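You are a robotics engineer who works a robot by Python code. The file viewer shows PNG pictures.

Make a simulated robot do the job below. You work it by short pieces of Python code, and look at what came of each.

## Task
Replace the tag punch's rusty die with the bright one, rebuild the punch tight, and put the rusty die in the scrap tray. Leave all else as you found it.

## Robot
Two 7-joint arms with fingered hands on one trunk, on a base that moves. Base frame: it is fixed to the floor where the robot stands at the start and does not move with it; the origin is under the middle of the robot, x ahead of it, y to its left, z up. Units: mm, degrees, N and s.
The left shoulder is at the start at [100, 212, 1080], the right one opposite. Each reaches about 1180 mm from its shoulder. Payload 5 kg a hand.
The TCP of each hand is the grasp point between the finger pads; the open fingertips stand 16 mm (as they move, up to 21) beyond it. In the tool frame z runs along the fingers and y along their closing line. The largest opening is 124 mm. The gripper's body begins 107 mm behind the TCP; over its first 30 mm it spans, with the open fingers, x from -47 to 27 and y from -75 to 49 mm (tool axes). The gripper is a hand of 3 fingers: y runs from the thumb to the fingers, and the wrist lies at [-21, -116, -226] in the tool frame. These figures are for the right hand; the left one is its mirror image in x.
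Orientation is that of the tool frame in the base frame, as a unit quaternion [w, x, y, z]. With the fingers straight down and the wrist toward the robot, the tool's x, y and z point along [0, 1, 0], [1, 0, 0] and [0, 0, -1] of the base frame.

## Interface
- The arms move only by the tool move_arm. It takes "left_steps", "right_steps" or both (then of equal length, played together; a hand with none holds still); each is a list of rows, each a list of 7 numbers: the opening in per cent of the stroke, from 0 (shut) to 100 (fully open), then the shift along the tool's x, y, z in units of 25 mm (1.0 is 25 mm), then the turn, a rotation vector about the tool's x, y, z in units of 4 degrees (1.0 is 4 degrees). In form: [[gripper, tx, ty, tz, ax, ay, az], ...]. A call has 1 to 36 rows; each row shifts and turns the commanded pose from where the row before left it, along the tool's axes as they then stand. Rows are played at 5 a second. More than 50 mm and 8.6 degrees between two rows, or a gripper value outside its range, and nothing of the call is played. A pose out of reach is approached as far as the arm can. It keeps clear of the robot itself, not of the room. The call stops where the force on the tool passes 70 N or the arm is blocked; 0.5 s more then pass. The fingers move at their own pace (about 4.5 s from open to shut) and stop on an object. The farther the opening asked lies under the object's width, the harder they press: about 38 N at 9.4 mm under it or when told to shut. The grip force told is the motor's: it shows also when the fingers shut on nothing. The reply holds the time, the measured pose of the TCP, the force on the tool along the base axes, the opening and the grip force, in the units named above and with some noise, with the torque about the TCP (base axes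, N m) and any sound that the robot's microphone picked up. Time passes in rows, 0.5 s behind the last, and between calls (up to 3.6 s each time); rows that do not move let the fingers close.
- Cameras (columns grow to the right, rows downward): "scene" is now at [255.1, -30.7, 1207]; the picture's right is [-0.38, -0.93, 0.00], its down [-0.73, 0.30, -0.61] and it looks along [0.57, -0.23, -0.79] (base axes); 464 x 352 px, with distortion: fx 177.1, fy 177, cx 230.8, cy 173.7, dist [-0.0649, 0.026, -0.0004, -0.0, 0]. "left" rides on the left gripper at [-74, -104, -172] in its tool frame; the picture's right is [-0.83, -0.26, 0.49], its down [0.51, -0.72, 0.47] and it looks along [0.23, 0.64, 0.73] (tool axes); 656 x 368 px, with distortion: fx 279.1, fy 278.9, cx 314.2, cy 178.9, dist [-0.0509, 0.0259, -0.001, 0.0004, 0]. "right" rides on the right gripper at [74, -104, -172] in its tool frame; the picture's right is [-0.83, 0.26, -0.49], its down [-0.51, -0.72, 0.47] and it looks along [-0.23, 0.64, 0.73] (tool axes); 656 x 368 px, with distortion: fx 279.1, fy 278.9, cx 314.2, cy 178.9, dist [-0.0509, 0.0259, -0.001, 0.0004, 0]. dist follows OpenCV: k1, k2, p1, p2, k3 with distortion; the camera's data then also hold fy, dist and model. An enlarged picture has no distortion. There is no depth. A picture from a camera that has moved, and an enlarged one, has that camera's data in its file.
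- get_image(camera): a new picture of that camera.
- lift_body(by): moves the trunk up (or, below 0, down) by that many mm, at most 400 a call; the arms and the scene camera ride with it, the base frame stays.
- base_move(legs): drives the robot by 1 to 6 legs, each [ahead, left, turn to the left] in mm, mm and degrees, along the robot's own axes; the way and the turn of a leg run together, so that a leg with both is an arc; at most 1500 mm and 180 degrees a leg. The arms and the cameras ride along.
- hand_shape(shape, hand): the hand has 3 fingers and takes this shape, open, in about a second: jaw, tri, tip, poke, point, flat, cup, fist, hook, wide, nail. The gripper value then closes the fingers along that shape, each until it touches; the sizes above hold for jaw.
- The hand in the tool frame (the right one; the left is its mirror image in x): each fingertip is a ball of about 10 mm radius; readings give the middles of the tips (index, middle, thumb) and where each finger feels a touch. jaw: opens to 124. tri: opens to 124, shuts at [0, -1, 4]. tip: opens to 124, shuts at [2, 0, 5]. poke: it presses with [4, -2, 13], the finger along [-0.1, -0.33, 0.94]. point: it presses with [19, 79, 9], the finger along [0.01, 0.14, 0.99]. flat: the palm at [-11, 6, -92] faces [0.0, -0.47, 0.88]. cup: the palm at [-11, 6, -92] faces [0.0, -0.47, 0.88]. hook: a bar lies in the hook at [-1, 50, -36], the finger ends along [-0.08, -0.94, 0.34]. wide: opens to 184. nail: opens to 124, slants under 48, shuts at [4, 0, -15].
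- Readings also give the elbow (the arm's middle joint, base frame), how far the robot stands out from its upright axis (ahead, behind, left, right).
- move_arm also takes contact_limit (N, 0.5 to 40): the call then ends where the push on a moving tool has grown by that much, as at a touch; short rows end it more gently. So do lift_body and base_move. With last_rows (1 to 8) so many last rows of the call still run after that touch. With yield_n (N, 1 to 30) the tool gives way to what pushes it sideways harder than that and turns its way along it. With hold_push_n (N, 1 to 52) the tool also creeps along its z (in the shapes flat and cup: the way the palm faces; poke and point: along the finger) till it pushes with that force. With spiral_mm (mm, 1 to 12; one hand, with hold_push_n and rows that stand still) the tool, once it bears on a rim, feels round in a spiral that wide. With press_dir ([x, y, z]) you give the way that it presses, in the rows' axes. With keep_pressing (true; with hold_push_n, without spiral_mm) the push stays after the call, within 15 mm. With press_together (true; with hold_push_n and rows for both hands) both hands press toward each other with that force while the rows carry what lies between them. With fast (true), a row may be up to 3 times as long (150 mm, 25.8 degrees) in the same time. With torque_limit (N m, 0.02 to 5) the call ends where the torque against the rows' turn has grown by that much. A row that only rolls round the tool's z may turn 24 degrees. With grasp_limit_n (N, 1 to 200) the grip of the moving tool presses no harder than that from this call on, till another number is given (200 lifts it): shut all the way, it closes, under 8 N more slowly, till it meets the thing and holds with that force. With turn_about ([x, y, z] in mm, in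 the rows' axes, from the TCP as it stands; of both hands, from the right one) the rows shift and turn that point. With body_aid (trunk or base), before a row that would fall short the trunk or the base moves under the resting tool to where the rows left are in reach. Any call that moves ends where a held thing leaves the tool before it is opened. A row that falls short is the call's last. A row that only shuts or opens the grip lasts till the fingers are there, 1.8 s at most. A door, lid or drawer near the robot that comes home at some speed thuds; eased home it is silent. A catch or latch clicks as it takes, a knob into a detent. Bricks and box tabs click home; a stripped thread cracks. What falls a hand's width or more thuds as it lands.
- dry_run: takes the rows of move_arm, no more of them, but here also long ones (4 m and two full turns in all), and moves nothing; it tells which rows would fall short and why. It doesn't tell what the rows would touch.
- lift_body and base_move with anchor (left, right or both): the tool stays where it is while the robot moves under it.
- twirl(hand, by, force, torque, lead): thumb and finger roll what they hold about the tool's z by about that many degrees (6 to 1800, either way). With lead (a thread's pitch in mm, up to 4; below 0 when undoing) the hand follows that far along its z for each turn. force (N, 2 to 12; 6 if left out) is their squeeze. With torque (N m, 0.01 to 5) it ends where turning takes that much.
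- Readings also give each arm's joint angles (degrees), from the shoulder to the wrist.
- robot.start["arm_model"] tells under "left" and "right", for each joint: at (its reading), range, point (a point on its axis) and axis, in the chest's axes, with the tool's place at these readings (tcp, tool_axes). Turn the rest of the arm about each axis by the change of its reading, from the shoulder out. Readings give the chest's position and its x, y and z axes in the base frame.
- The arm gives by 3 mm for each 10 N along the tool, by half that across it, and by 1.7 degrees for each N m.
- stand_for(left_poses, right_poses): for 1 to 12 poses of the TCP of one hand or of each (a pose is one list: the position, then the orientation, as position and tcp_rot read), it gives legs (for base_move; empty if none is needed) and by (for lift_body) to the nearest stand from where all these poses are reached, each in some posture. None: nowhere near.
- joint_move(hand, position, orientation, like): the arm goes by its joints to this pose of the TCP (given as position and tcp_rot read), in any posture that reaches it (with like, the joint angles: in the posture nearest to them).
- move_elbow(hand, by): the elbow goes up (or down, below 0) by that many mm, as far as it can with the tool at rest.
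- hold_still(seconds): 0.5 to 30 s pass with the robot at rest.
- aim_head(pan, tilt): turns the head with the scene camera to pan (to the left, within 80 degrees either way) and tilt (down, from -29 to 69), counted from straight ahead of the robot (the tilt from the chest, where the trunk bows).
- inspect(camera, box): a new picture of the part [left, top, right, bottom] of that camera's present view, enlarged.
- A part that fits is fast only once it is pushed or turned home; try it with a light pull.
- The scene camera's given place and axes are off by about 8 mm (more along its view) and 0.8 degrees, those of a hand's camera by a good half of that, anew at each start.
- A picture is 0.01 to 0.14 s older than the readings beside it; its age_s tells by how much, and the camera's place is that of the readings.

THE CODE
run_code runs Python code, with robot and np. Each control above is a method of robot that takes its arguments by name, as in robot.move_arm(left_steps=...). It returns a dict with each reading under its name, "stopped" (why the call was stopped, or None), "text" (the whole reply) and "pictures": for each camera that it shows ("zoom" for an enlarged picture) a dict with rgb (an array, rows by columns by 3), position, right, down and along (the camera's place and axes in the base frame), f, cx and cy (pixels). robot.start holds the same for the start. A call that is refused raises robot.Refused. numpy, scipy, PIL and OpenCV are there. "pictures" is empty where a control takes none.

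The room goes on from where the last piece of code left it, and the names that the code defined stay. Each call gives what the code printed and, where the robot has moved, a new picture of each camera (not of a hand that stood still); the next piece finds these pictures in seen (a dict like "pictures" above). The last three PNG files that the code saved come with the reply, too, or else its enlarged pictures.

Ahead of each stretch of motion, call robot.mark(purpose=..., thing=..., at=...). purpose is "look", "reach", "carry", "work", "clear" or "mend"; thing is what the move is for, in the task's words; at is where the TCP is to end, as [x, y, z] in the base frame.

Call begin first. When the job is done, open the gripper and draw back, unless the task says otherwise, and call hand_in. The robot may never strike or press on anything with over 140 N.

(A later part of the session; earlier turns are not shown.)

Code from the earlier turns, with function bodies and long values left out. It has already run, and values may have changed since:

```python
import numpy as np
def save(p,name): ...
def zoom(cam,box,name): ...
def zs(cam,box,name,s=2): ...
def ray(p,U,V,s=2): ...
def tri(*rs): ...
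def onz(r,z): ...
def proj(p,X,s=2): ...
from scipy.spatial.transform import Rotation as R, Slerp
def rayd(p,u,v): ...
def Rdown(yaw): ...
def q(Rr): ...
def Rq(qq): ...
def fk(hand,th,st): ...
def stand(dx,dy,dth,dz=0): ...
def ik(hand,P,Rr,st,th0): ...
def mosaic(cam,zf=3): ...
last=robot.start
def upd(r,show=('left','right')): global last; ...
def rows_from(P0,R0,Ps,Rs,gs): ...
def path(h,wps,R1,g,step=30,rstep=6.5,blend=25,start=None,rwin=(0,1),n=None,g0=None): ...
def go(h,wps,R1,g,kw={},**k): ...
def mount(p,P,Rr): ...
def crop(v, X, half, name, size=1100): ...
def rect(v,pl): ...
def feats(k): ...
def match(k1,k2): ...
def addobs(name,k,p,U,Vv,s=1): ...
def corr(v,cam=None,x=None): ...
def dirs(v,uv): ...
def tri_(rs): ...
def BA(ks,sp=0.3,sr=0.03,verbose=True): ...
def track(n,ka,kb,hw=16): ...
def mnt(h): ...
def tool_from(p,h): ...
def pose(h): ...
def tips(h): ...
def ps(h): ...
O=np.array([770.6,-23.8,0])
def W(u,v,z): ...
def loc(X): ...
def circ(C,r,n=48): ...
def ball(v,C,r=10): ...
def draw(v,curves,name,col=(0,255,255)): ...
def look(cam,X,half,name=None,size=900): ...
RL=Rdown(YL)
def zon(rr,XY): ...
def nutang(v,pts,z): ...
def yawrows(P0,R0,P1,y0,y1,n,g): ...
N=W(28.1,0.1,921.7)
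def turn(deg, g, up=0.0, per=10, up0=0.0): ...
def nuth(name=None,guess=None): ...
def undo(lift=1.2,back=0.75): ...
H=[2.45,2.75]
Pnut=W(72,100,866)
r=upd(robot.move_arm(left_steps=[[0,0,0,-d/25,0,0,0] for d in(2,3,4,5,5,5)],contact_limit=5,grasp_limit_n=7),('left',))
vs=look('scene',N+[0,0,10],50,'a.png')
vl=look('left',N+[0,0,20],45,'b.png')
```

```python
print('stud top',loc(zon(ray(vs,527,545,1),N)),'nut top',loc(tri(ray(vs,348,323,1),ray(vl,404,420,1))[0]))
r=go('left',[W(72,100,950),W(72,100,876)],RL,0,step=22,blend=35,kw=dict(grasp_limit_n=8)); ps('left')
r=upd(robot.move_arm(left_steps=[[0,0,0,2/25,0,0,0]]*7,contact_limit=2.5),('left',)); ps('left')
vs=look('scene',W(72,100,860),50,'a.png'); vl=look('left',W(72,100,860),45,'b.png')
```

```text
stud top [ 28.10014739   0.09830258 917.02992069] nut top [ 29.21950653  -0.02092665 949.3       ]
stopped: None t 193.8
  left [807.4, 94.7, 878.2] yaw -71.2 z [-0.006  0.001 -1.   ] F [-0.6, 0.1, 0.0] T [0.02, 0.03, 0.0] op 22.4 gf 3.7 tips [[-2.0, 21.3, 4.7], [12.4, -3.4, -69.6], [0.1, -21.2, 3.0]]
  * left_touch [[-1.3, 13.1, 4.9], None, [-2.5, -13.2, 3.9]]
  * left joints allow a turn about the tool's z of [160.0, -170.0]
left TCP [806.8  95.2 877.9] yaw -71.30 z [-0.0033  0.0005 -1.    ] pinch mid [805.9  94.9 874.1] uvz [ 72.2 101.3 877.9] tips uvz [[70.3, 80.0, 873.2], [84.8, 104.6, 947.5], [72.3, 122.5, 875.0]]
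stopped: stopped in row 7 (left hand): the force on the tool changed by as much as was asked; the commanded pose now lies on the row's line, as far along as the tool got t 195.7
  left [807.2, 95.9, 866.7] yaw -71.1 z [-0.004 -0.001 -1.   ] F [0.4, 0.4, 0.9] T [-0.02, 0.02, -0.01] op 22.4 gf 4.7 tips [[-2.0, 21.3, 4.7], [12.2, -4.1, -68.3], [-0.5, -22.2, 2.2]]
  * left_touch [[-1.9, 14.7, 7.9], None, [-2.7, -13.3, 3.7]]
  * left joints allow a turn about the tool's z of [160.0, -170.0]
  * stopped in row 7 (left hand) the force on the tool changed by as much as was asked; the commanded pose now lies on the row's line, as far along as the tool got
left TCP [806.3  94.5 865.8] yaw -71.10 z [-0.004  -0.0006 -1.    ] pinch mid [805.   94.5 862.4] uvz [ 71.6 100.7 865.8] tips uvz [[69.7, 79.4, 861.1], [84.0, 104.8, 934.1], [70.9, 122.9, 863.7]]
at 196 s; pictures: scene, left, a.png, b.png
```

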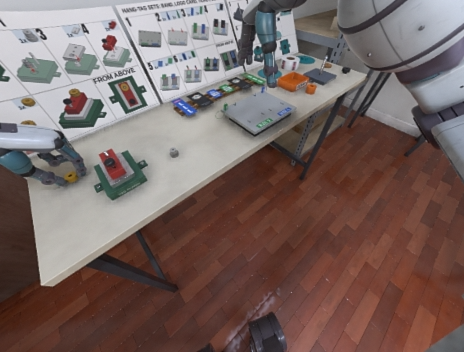

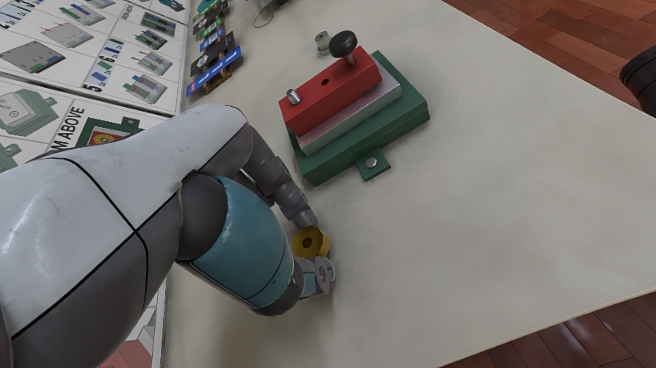

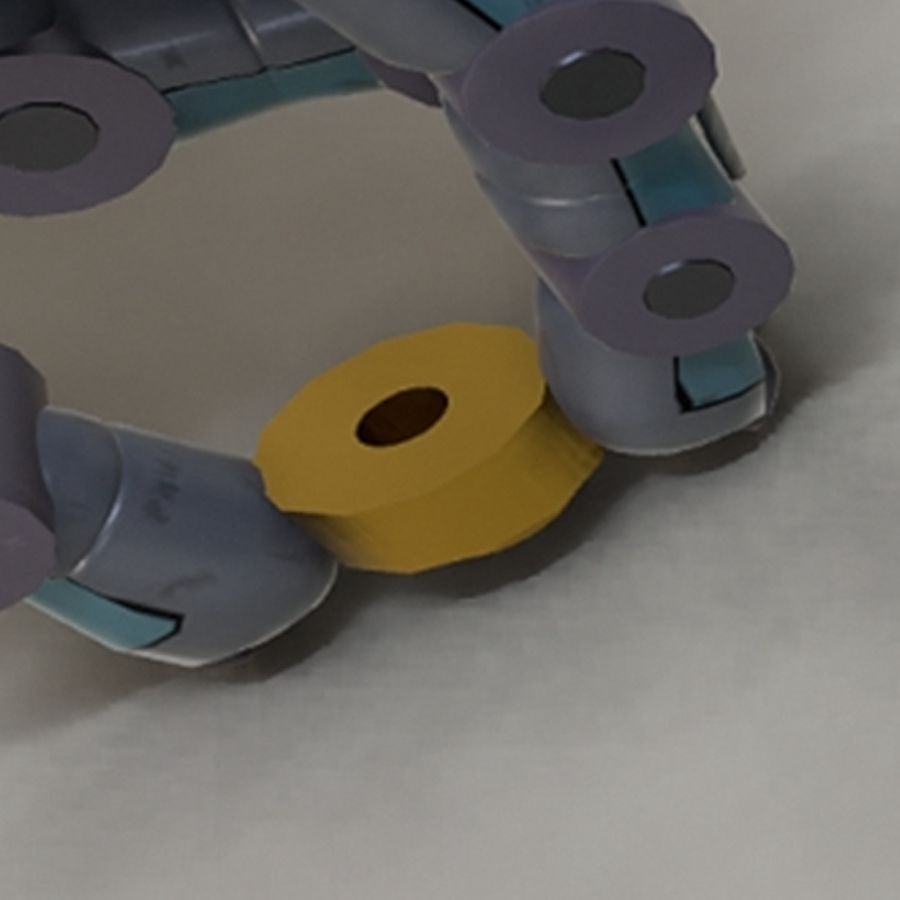

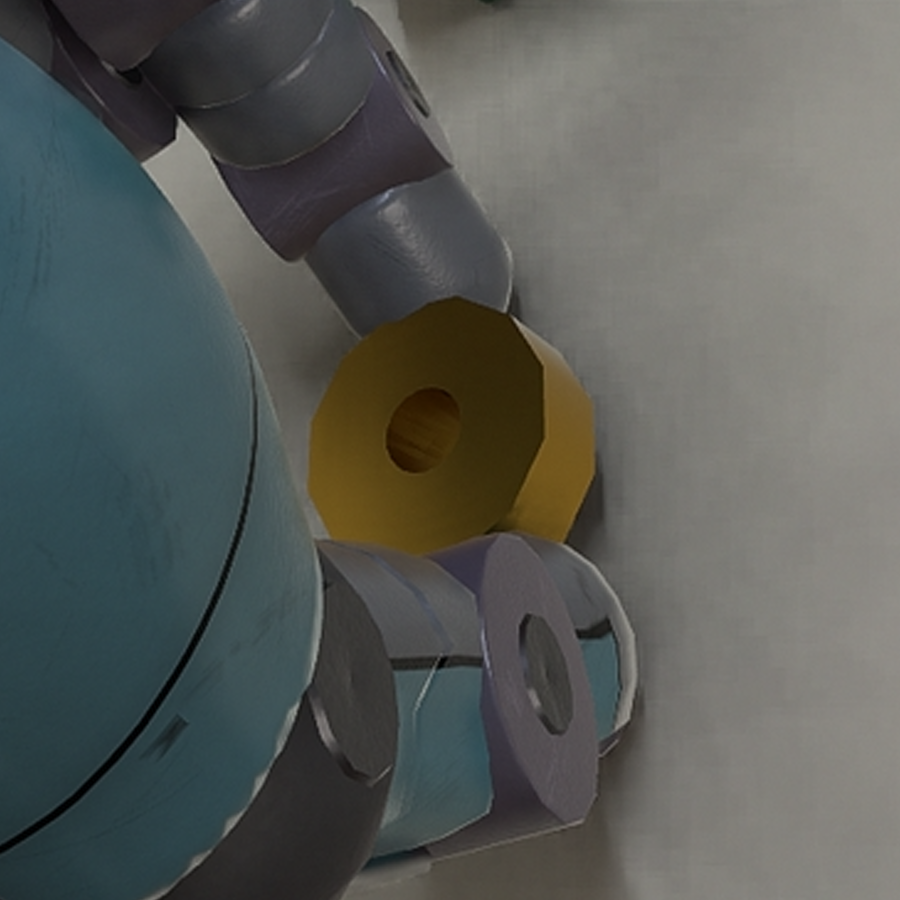

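```python
nut_place=pose('left')
robot.mark(purpose='clear',thing='nut of the tag punch',at=W(72,100,900).tolist())
r=upd(robot.move_arm(left_steps=[[31,0,0,-0.5/25,0,0,0],[31,0,0,0,0,0,0],[32,0,0,0,0,0,0]]),('left',))
robot.mark(purpose='reach',thing='red head of the tag punch',at=W(0,0,903.5).tolist())
r=go('left',[W(72,100,955),W(0,0,955)],RL,45,step=25,blend=45)
r=upd(robot.hand_shape(shape='jaw',hand='left'),('left',)); ps('left')
vs=look('scene',W(20,40,880),110,'a.png'); vl=look('left',W(0,0,900),60,'b.png',1100)
```

```text
stopped: None t 197.7
  left [807.2, 95.9, 866.6] yaw -71.1 z [-0.006  0.001 -1.   ] F [0.2, -0.1, -0.1] T [-0.03, 0.0, 0.01] op 42.3 gf 0.0 tips [[-0.6, 29.1, 4.5], [13.3, -4.1, -56.9], [-0.3, -30.9, 3.8]]
  * left_mean force [0.2, -0.3, -0.23]
  * right_mean force [0.06, 0.17, -0.2]
  * left joints allow a turn about the tool's z of [160.0, -170.0]
stopped: None t 200.2
  left [769.7, -25.5, 954.9] yaw -71.7 z [ 0.008  0.001 -1.   ] F [0.2, 0.1, -0.5] T [-0.02, -0.03, -0.02] op 54.9 gf 0.1 tips [[-0.5, 37.1, 5.5], [13.3, -4.1, -56.9], [-0.8, -38.1, 3.3]]
  * left joints allow a turn about the tool's z of [170.0, -170.0]
stopped: None t 201.1
  left [769.9, -25.1, 954.9] yaw -71.7 z [ 0.01   0.002 -1.   ] F [-0.1, -0.4, -0.2] T [0.01, -0.02, 0.01] op 119.0 gf 0.0 tips [[-9.1, 69.2, 4.0], [14.9, 63.7, 4.8], [0.3, -71.1, 2.3]]
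left TCP [769.  -23.3 954.8] yaw -71.68 z [ 0.0055  0.0009 -1.    ] pinch mid [764.5 -23.8 951.6] uvz [ -1.4   1.  954.8] tips uvz [[-10.8, -68.2, 950.8], [13.2, -62.8, 950.1], [-0.7, 72.1, 952.4]]
at 201 s; pictures: scene, left, a.png, b.png
```

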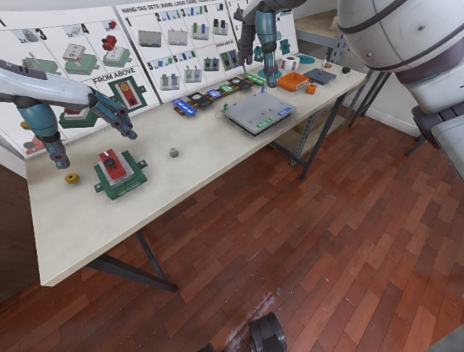

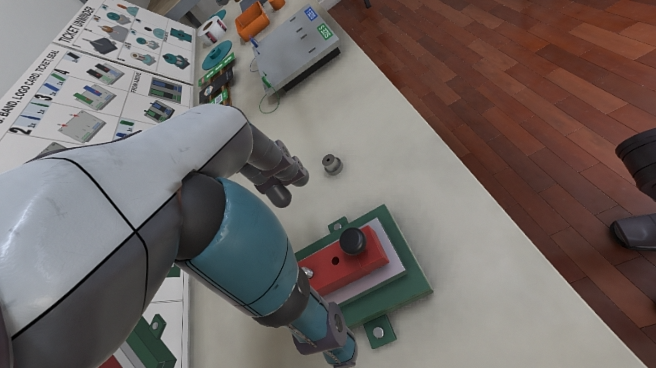

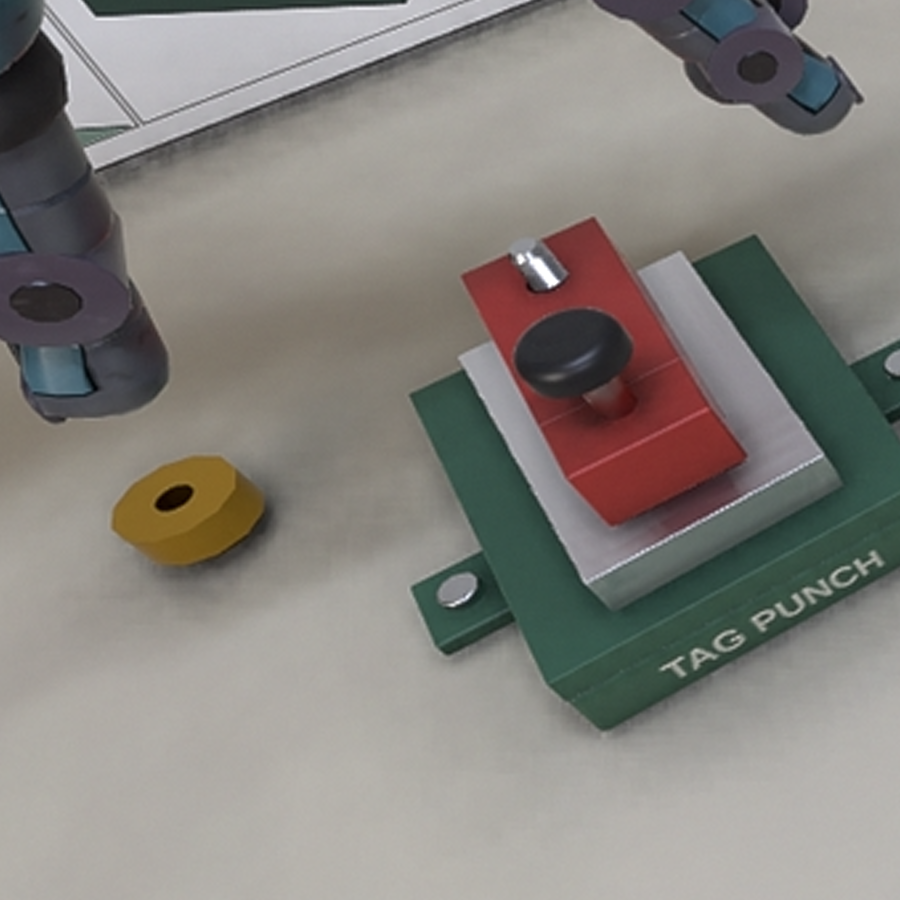

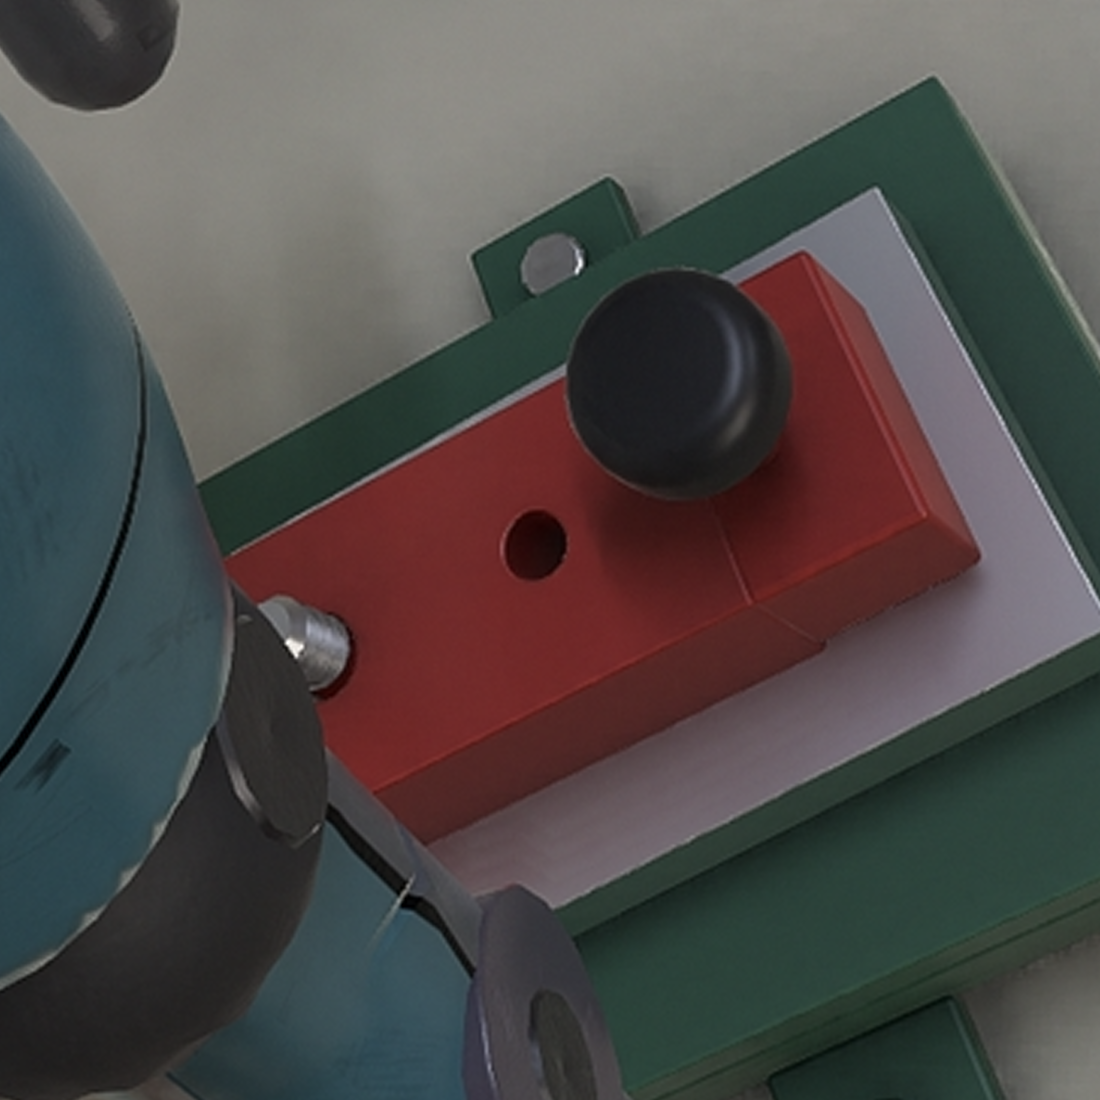

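```python
def meas(h,r=None):
    r=r or last
    p=r['pictures'].get(h) if r.get('pictures') else None
    P1,R1=tool_from(p,h) if p is not None else pose(h)
    P2,R2=np.array(r[h+'_position']),Rq(r[h+'_tcp_rot'])
    return (P1+P2)/2,R.concatenate([R1,R2]).mean()
CMD={h:meas(h) for h in('left','right')}
def adv(PR,rows):
    P,Rr=PR
    for w in rows: P=P+Rr.apply(np.array(w[1:4])*25); Rr=Rr*R.from_rotvec(np.radians(np.array(w[4:7])*4))
    return P,Rr
def mv(h,rows,gain=0.35,**kw):
    r=upd(robot.move_arm(**{h+'_steps':rows},**kw),(h,))
    P,Rr=adv(CMD[h],rows); Pm,Rm=meas(h,r)
    if r['stopped'] or any(k in kw for k in('hold_push_n','yield_n')): gain=1
    CMD[h]=(P+(Pm-P)*gain,Rr*R.from_rotvec((Rr.inv()*Rm).as_rotvec()*gain))
    M=Rm.as_matrix(); print('  meas uvz',loc(Pm).round(1),'yaw %.2f'%np.degrees(np.arctan2(M[1,1],M[0,1])),'z',M[:,2].round(4),'| cmd',loc(CMD[h][0]).round(1))
    return r
def go(h,wps,R1,g,kw={},gain=0.35,**k): return mv(h,path(h,wps,R1,g,start=CMD[h],**k),gain,**kw)
def still(g,n=1): return [[g,0,0,0,0,0,0]]*n
print('head',[loc(onz(ray(vl,*p,1),906.2)).round(1) for p in[(535,545),(805,250),(926,515),(375,793)]],'baseFR',loc(onz(ray(vl,934,76,1),872.1)))
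r=go('left',[W(-1,0,903.5)],RL,40,n=13)
vs=look('scene',W(0,0,900),60,'a.png')
```

```text
head [array([ -0.8,   1.5, 906.2]), array([-40.6, -13.7, 906.2]), array([-40.1,  17.5, 906.2]), array([ 25.1,  17.4, 906.2])] baseFR [-58.75518905 -43.84983193 872.1       ]
stopped: None t 204.0
  left [770.7, -22.8, 904.3] yaw -71.4 z [-0.002 -0.    -1.   ] F [-0.1, 0.1, -0.1] T [-0.02, 0.0, 0.0] op 50.0 gf 0.1 tips [[-7.9, 34.0, 4.2], [15.7, 34.1, 5.5], [0.1, -36.8, 4.1]]
  * left joints allow a turn about the tool's z of [180.0, -160.0]
  meas uvz [  0.4   1.  904.2] yaw -71.33 z [-0.0016 -0.001  -1.    ] | cmd [ -0.5   0.4 903.7]
at 204 s; pictures: scene, left, a.png
```

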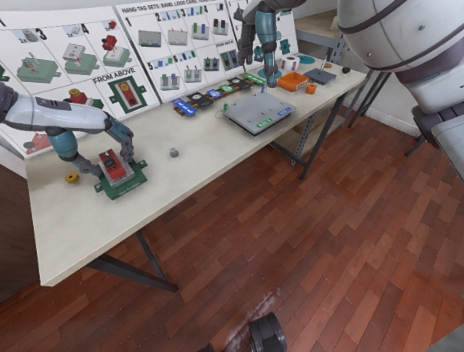

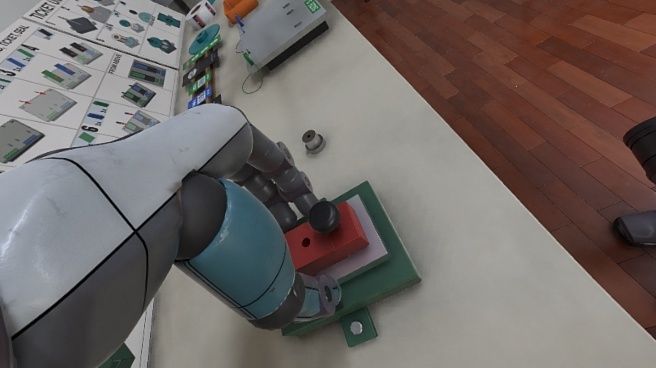

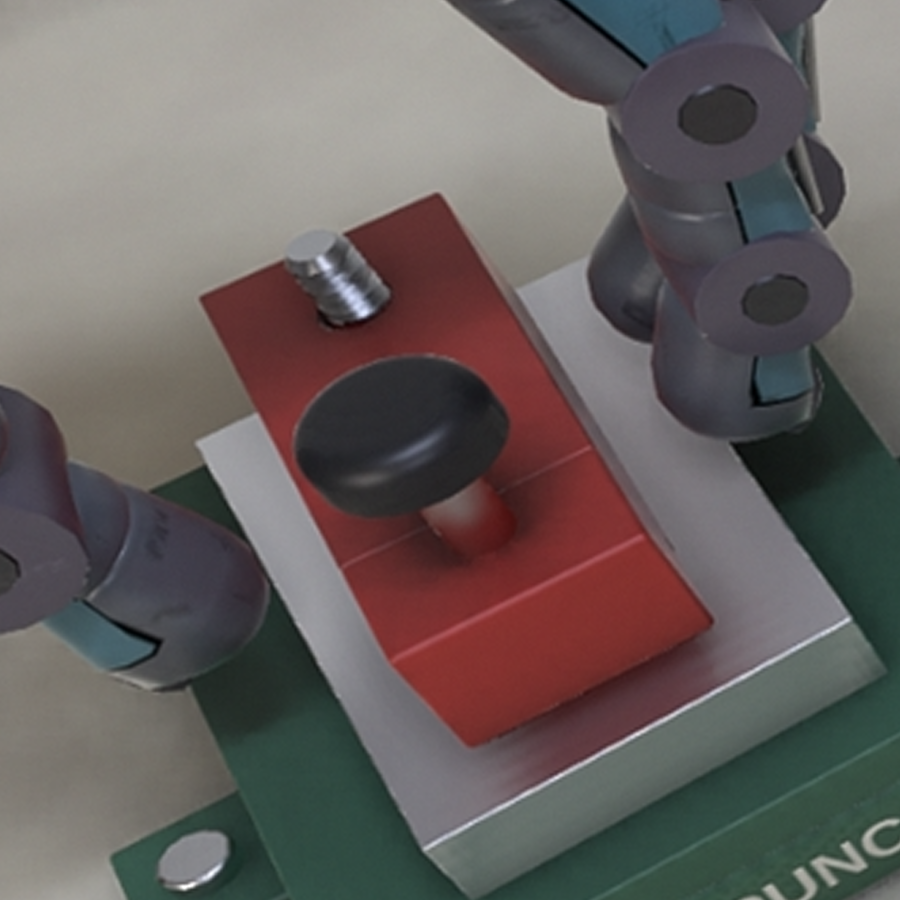

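```python
r=mv('left',still(0,2),gain=0,grasp_limit_n=15)
head_grasp=CMD['left']
vs=look('scene',W(0,0,900),60,'a.png'); vl=look('left',W(0,0,900),60,'b.png'); head_ref=(vs,vl)
```

```text
stopped: None t 205.6
  left [770.7, -22.9, 904.3] yaw -71.4 z [-0.002 -0.002 -1.   ] F [-0.3, -0.5, 1.0] T [-0.01, 0.0, 0.02] op 28.6 gf 15.4 tips [[-9.0, 23.0, 4.5], [16.1, 23.8, 4.4], [-0.4, -23.9, 2.3]]
  * left_mean force [0.02, -0.36, -0.1]
  * left_touch [[-9.0, 16.2, 4.7], [16.1, 15.3, 3.1], [0.0, -16.3, 3.1]]
  * right_mean force [0.09, 0.03, -0.01]
  * left joints allow a turn about the tool's z of [180.0, -160.0]
  meas uvz [  0.4   1.  904.1] yaw -71.32 z [-0.0012 -0.0023 -1.    ] | cmd [ -0.5   0.4 903.7]
at 206 s; pictures: scene, left, a.png, b.png
```

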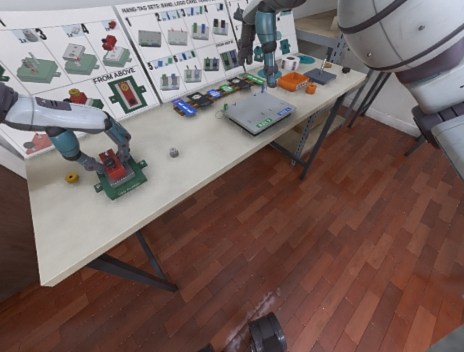

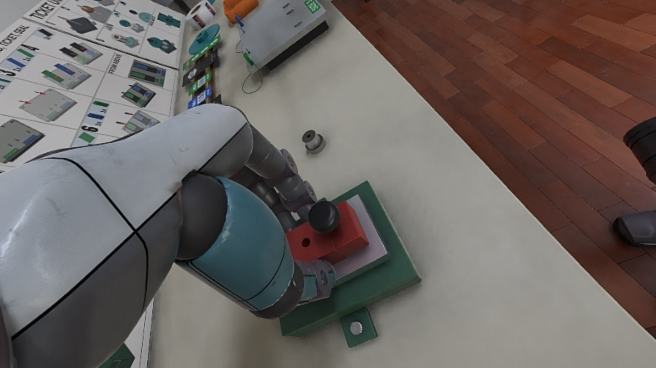

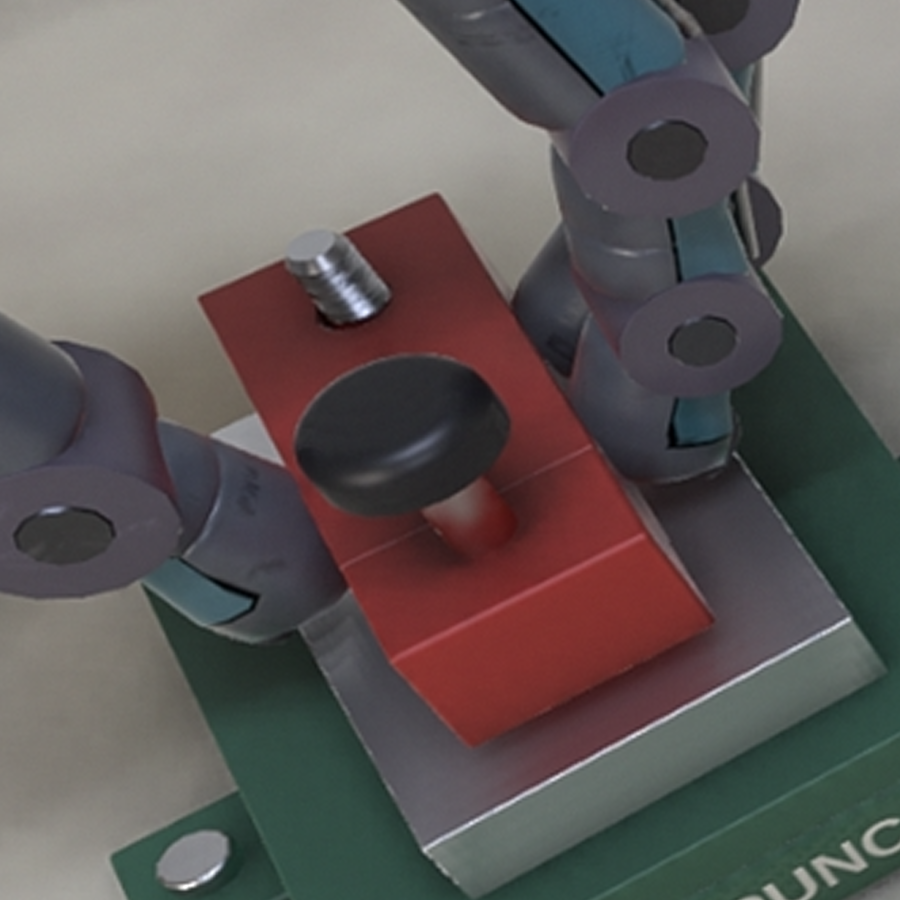

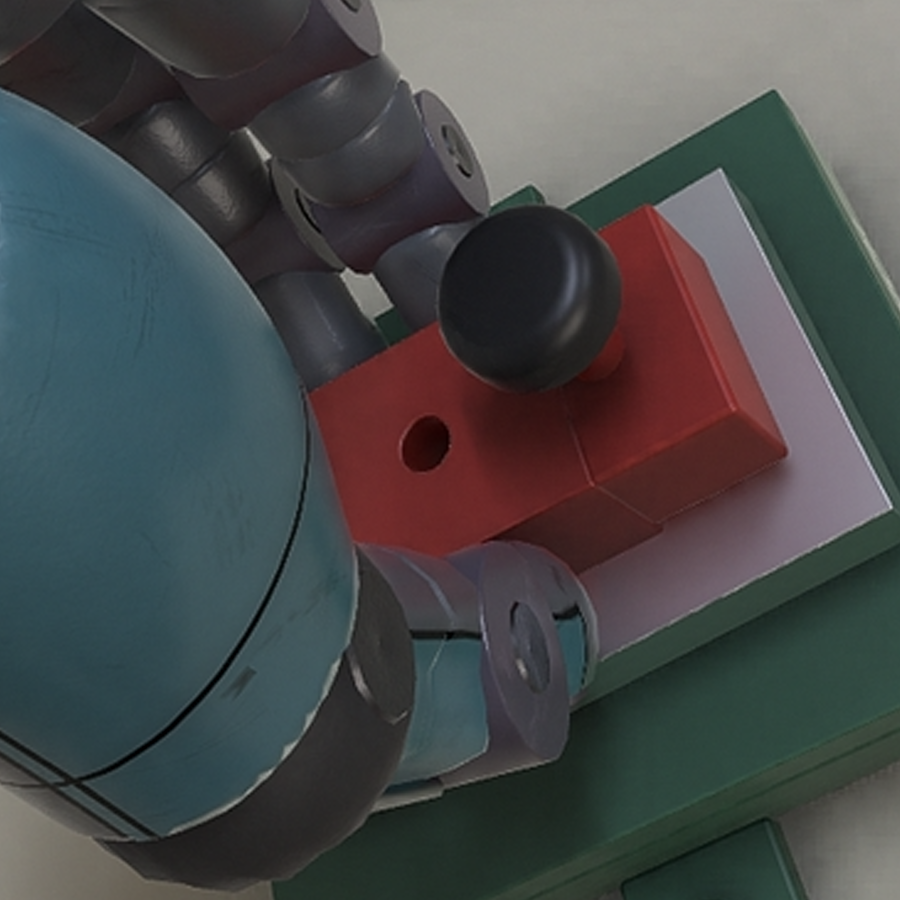

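```python
Phead=W(-22,120,869.5)
robot.mark(purpose='carry',thing='red head of the tag punch',at=Phead.tolist())
r=go('left',[CMD['left'][0]+[0,0,45]],CMD['left'][1],0,n=11,kw=dict(contact_limit=12))
vs=look('scene',W(0,0,915),70,'a.png'); vl=look('left',W(0,0,945),60,'b.png')
```

```text
stopped: None t 208.2
  left [770.6, -23.8, 949.0] yaw -71.4 z [-0.002 -0.002 -1.   ] F [0.2, 0.1, -3.1] T [0.0, 0.01, -0.01] op 27.7 gf 15.5 tips [[-9.0, 23.0, 4.5], [16.1, 23.8, 4.4], [-0.4, -23.9, 2.3]]
  * left_touch [[-9.2, 16.1, 5.5], [16.5, 15.8, 4.5], [0.3, -16.6, 2.5]]
  * left joints allow a turn about the tool's z of [170.0, -170.0]
  meas uvz [ -0.3   0.4 948.9] yaw -71.37 z [-0.0017 -0.0023 -1.    ] | cmd [ -0.5   0.4 948.8]
at 208 s; pictures: scene, left, a.png, b.png
```

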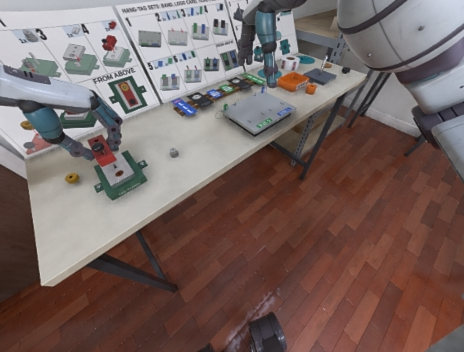

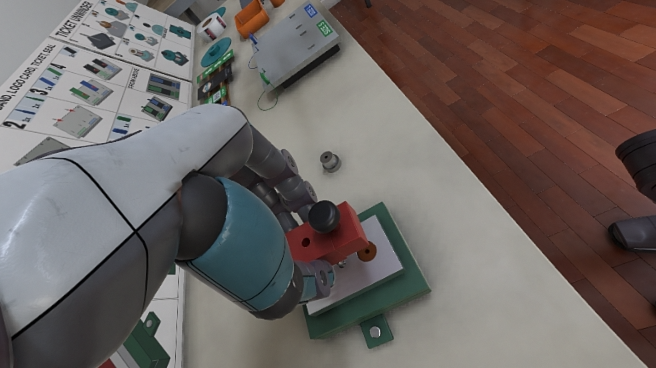

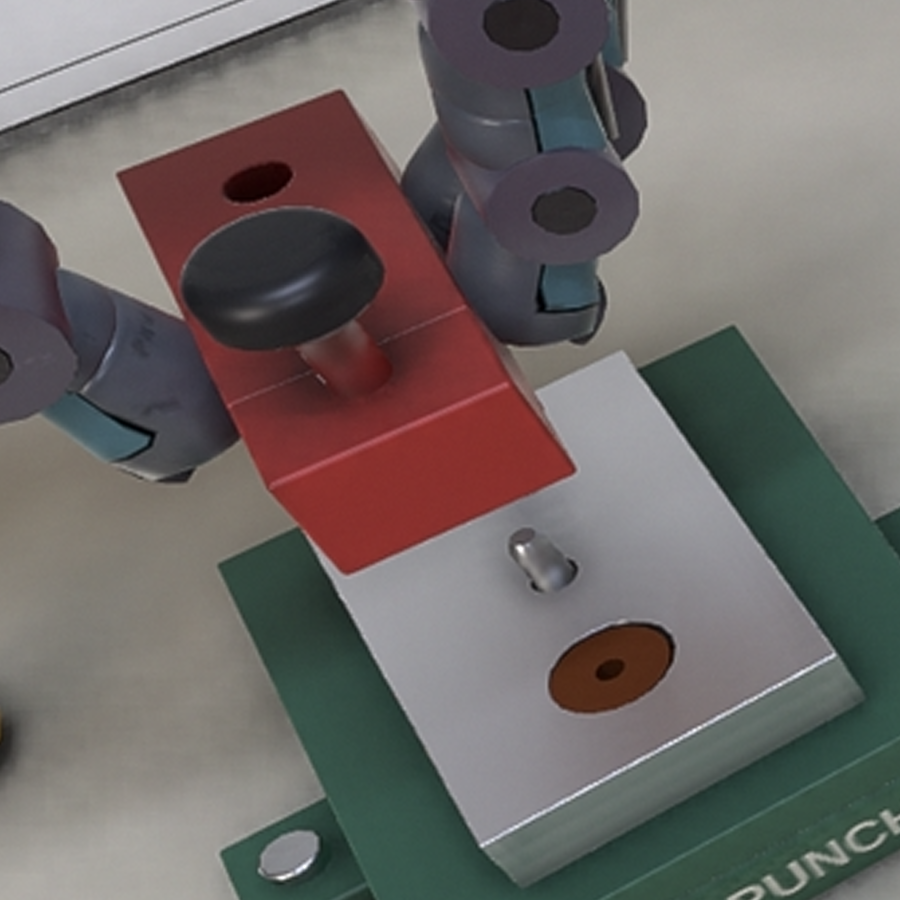

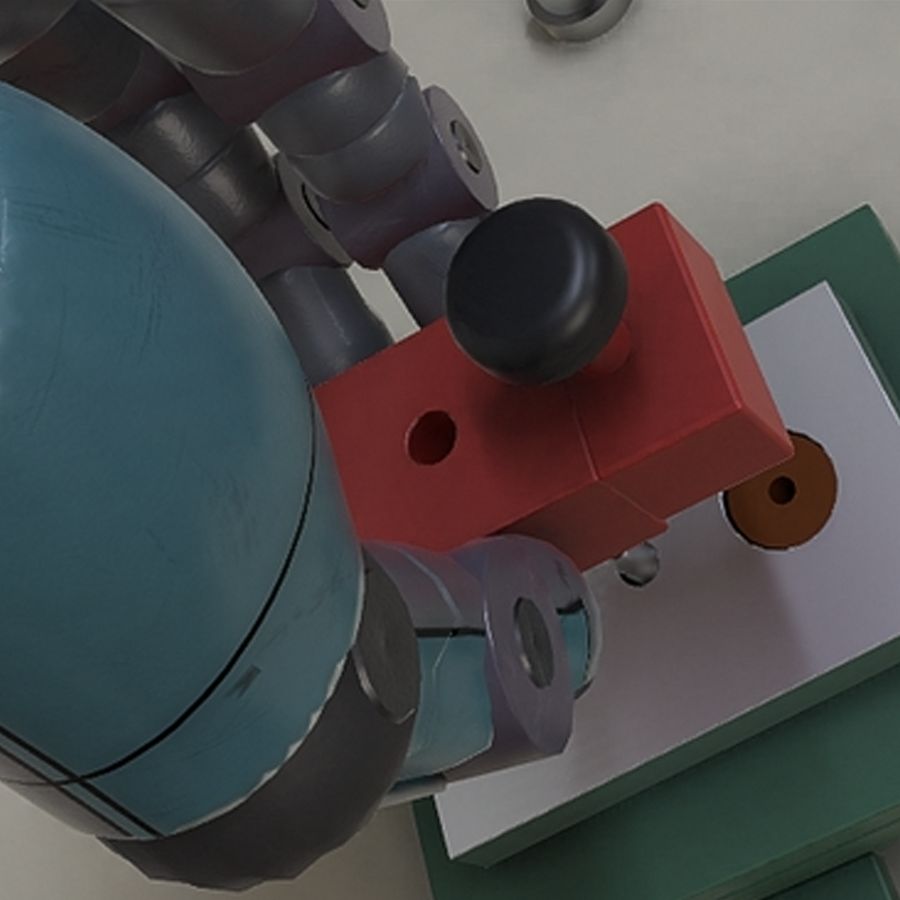

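```python
print('die',loc(onz(ray(vs,610,669,1),884)),loc(onz(ray(vl,782,490,1),884)),'pin top',loc(zon(ray(vs,521,536,1),O)))
r=go('left',[W(-22,120,949),W(-22,120,876)],RL,0,step=22,blend=35)
r=mv('left',[[0,0,0,2/25,0,0,0]]*6,contact_limit=5)
vs=look('scene',W(-22,120,865),70,'a.png')
```

```text
die [-25.2352354   -0.05379663 884.        ] [-26.34248347  -0.20872152 884.        ] pin top [  0.00077619  -0.00832796 894.75482692]
stopped: None t 210.7
  left [710.8, 82.7, 875.9] yaw -71.4 z [-0.002 -0.002 -1.   ] F [-0.3, 0.3, -3.1] T [0.01, 0.0, 0.01] op 26.9 gf 15.0 tips [[-7.6, 21.6, 4.6], [15.1, 23.2, 4.9], [-1.6, -24.3, 3.7]]
  * left_touch [[-7.7, 15.1, 4.9], [15.1, 15.4, 4.4], [0.1, -17.1, 3.1]]
  * left joints allow a turn about the tool's z of [180.0, -50.0]
  meas uvz [-22.8 120.  875.9] yaw -71.36 z [-0.0013 -0.0018 -1.    ] | cmd [-22.3 120.  876. ]
stopped: stopped in row 6 (left hand): the force on the tool changed by as much as was asked; the commanded pose now lies on the row's line, as far along as the tool got t 212.7
  left [709.0, 83.7, 868.1] yaw -71.4 z [-0.002 -0.002 -1.   ] F [0.3, -0.4, -1.1] T [-0.02, -0.03, -0.02] op 26.9 gf 15.1 tips [[-7.6, 21.6, 4.6], [15.1, 23.2, 4.9], [-1.1, -24.4, 3.1]]
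  * left_touch [[-7.6, 14.6, 4.7], [14.8, 15.0, 5.3], [-0.8, -16.9, 2.5]]
  * left joints allow a turn about the tool's z of [180.0, -50.0]
  * stopped in row 6 (left hand) the force on the tool changed by as much as was asked; the commanded pose now lies on the row's line, as far along as the tool got
  meas uvz [-22.9 121.5 868.3] yaw -71.31 z [-0.0012 -0.002  -1.    ] | cmd [-22.9 121.5 868.3]
at 213 s; pictures: scene, left, a.png
```

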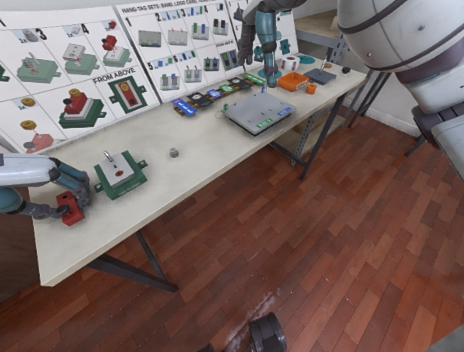

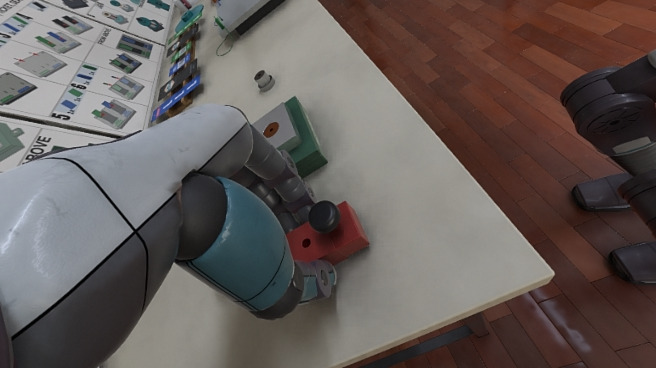

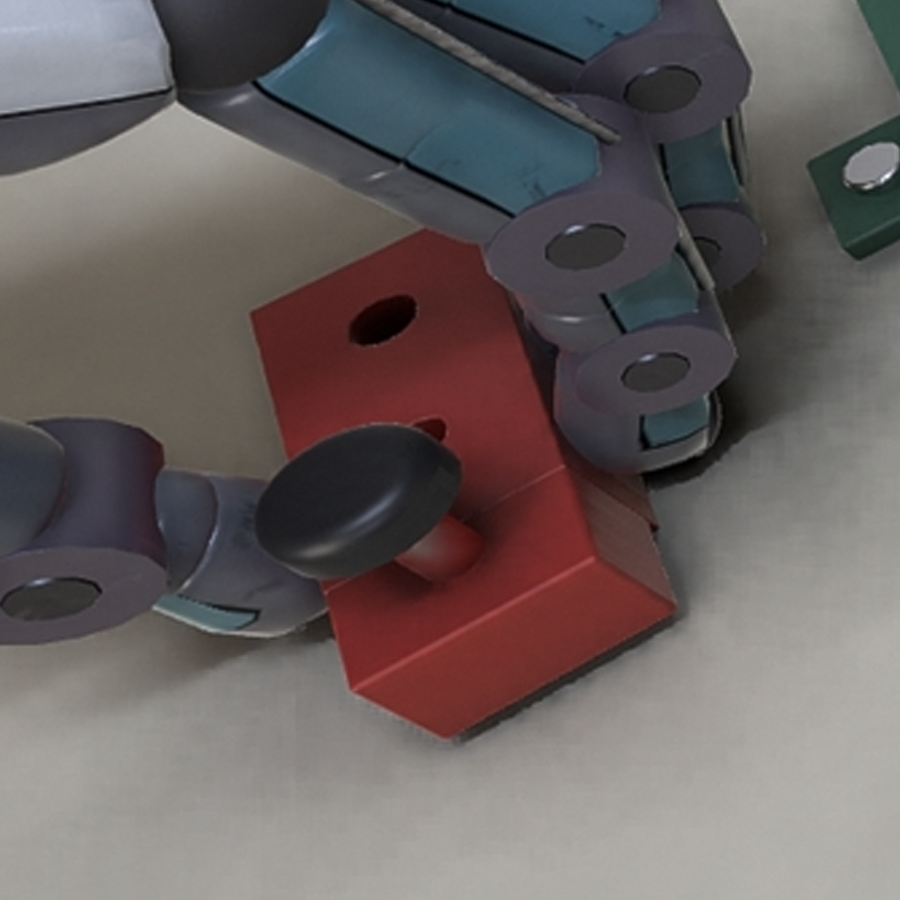

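```python
head_place=CMD['left']
robot.mark(purpose='clear',thing='red head of the tag punch',at=W(-22,121,920).tolist())
r=mv('left',still(38),gain=0)
robot.mark(purpose='reach',thing='plate of the tag punch',at=W(-1,0,888).tolist())
r=go('left',[W(-22.9,121.5,950),W(-1,0,950),W(-1,0,894)],RL,55,step=22,blend=35,g0=38)
vs=look('scene',W(0,0,885),70,'a.png'); vl=look('left',W(0,0,885),65,'b.png'); v=look('scene',W(-22,120,865),70,'c.png')
```

```text
stopped: None t 214.1
  left [709.0, 83.7, 867.8] yaw -71.4 z [-0.002 -0.    -1.   ] F [-1.2, 0.1, -0.3] T [-0.01, 0.02, 0.04] op 45.8 gf 0.0 tips [[-8.3, 32.7, 5.0], [15.0, 34.5, 4.6], [-0.1, -35.2, 4.2]]
  * left_mean force [0.1, 0.13, -0.32]
  * right_mean force [0.08, -0.06, 0.07]
  * left joints allow a turn about the tool's z of [180.0, -50.0]
  meas uvz [-22.9 121.5 868. ] yaw -71.31 z [-0.0013 -0.0006 -1.    ] | cmd [-22.9 121.5 868.3]
stopped: None t 217.0
  left [770.8, -24.5, 894.5] yaw -71.4 z [-0.002 -0.    -1.   ] F [0.0, -0.5, -0.5] T [0.02, 0.02, 0.01] op 67.0 gf 0.2 tips [[-8.1, 42.7, 5.0], [15.3, 44.4, 4.2], [0.0, -44.6, 3.8]]
  * left joints allow a turn about the tool's z of [180.0, -160.0]
  meas uvz [ -0.1  -0.9 894.6] yaw -71.31 z [-0.0018 -0.0022 -1.    ] | cmd [ -0.7  -0.3 894.2]
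at 217 s; pictures: scene, left, a.png, b.png, c.png
```

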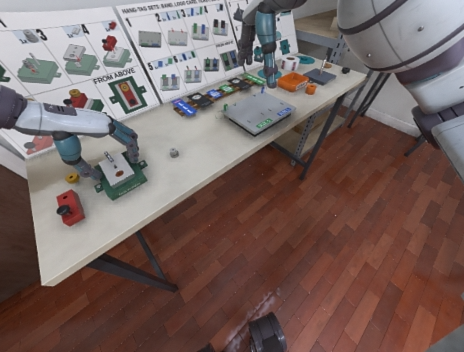

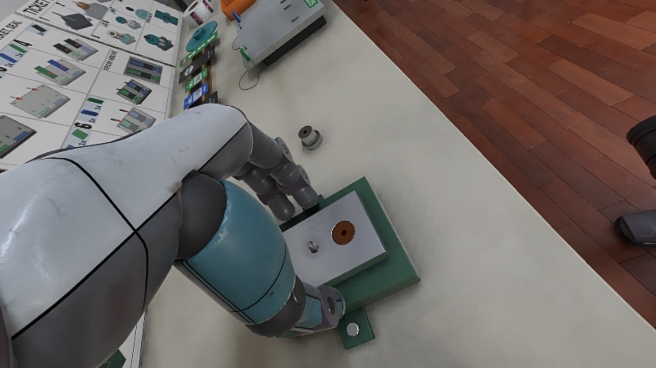

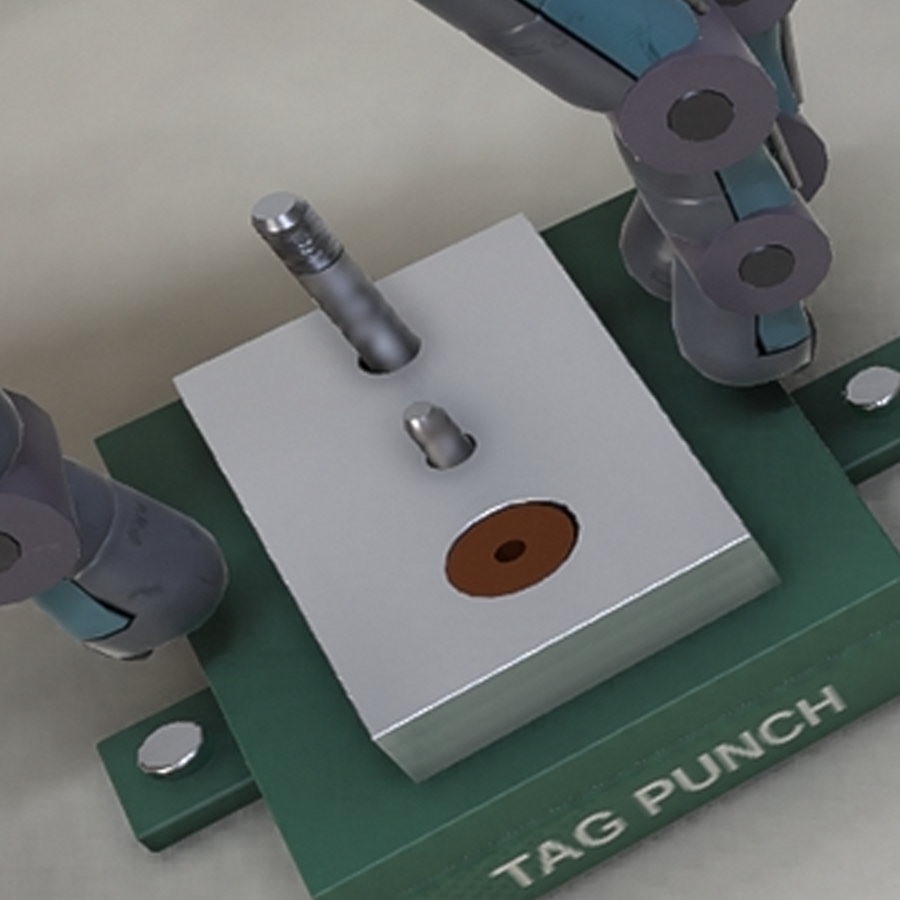

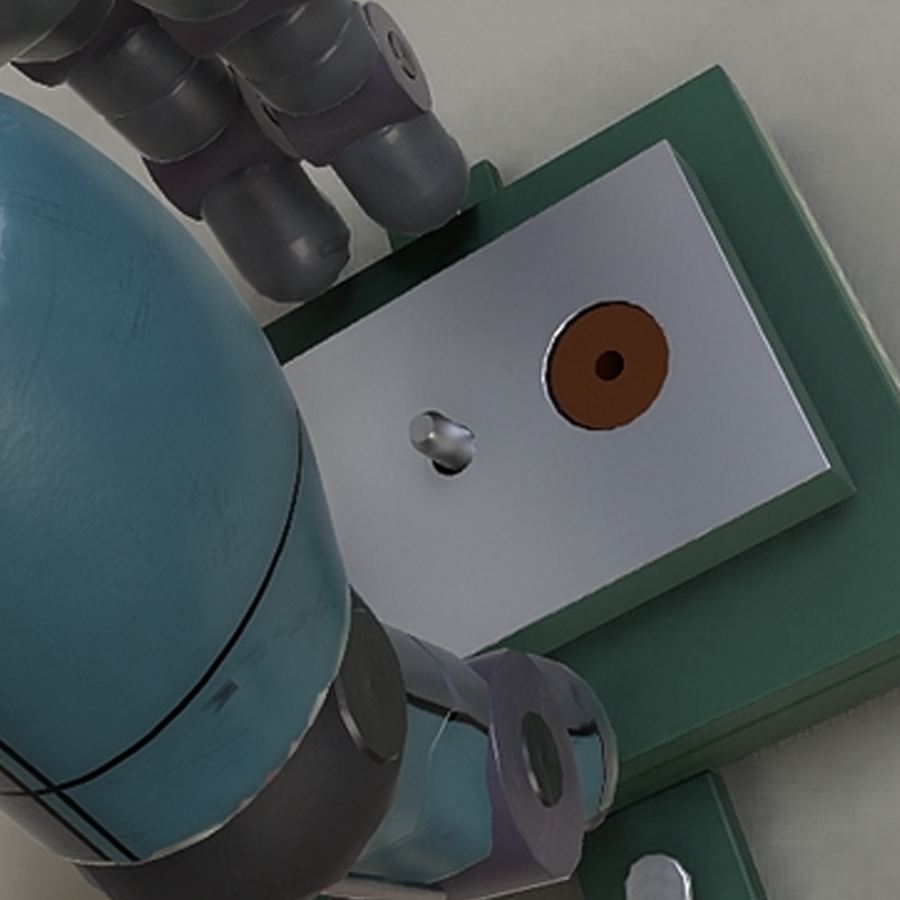

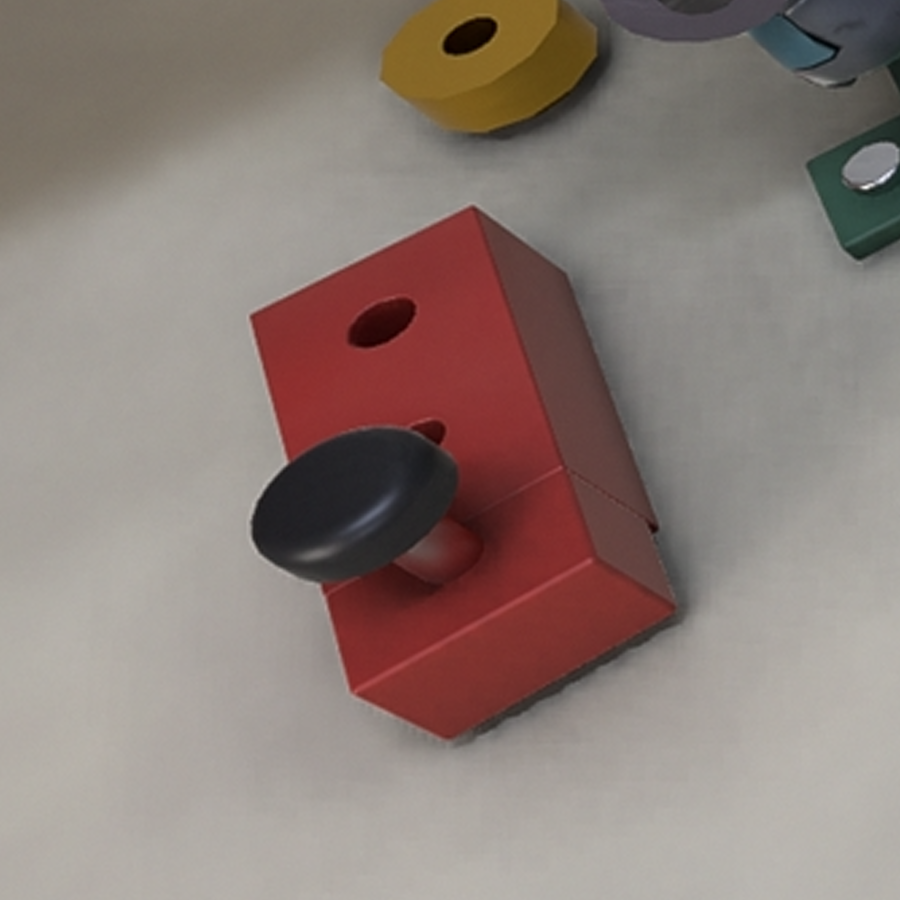

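```python
plate_pre=(vs,vl)
r=mv('left',[[51,0,-0.3/25/7,1.5/25,0,0,0]]*7,contact_limit=3)
r=mv('left',still(0,3),grasp_limit_n=18,hold_push_n=4)
vs=look('scene',W(0,0,885),70,'a.png'); vl=look('left',W(0,0,885),65,'b.png')
```

```text
stopped: stopped in row 5 (left hand): the force on the tool changed by as much as was asked; the commanded pose now lies on the row's line, as far along as the tool got t 218.5
  left [771.8, -24.1, 889.2] yaw -71.4 z [-0.002 -0.002 -1.   ] F [-0.7, 0.5, 0.5] T [-0.02, 0.01, -0.01] op 63.2 gf 0.1 tips [[-8.5, 41.2, 5.2], [15.3, 41.3, 4.9], [0.7, -42.1, 3.5]]
  * left joints allow a turn about the tool's z of [180.0, -160.0]
  * stopped in row 5 (left hand) the force on the tool changed by as much as was asked; the commanded pose now lies on the row's line, as far along as the tool got
  meas uvz [  0.6  -0.3 889.3] yaw -71.38 z [-0.0006 -0.0021 -1.    ] | cmd [  0.6  -0.3 889.3]
stopped: None t 220.1
  left [770.8, -24.9, 889.9] yaw -71.4 z [-0.002 -0.    -1.   ] F [0.3, 1.1, 4.1] T [0.03, 0.07, 0.07] op 50.3 gf 18.6 tips [[-9.0, 33.6, 5.0], [14.4, 34.0, 4.8], [0.4, -36.7, 3.0]]
  * left_mean force [-0.41, 0.36, 3.97]
  * left_touch [[-9.9, 29.3, 7.2], [15.3, 27.6, 4.8], [-1.7, -30.9, 6.0]]
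  * right_mean force [-0.24, 0.05, 0.22]
  * left joints allow a turn about the tool's z of [180.0, -160.0]
  meas uvz [ -0.2  -0.5 889.6] yaw -71.27 z [-0.0022 -0.0011 -1.    ] | cmd [ -0.2  -0.5 889.6]
at 220 s; pictures: scene, left, a.png, b.png
```

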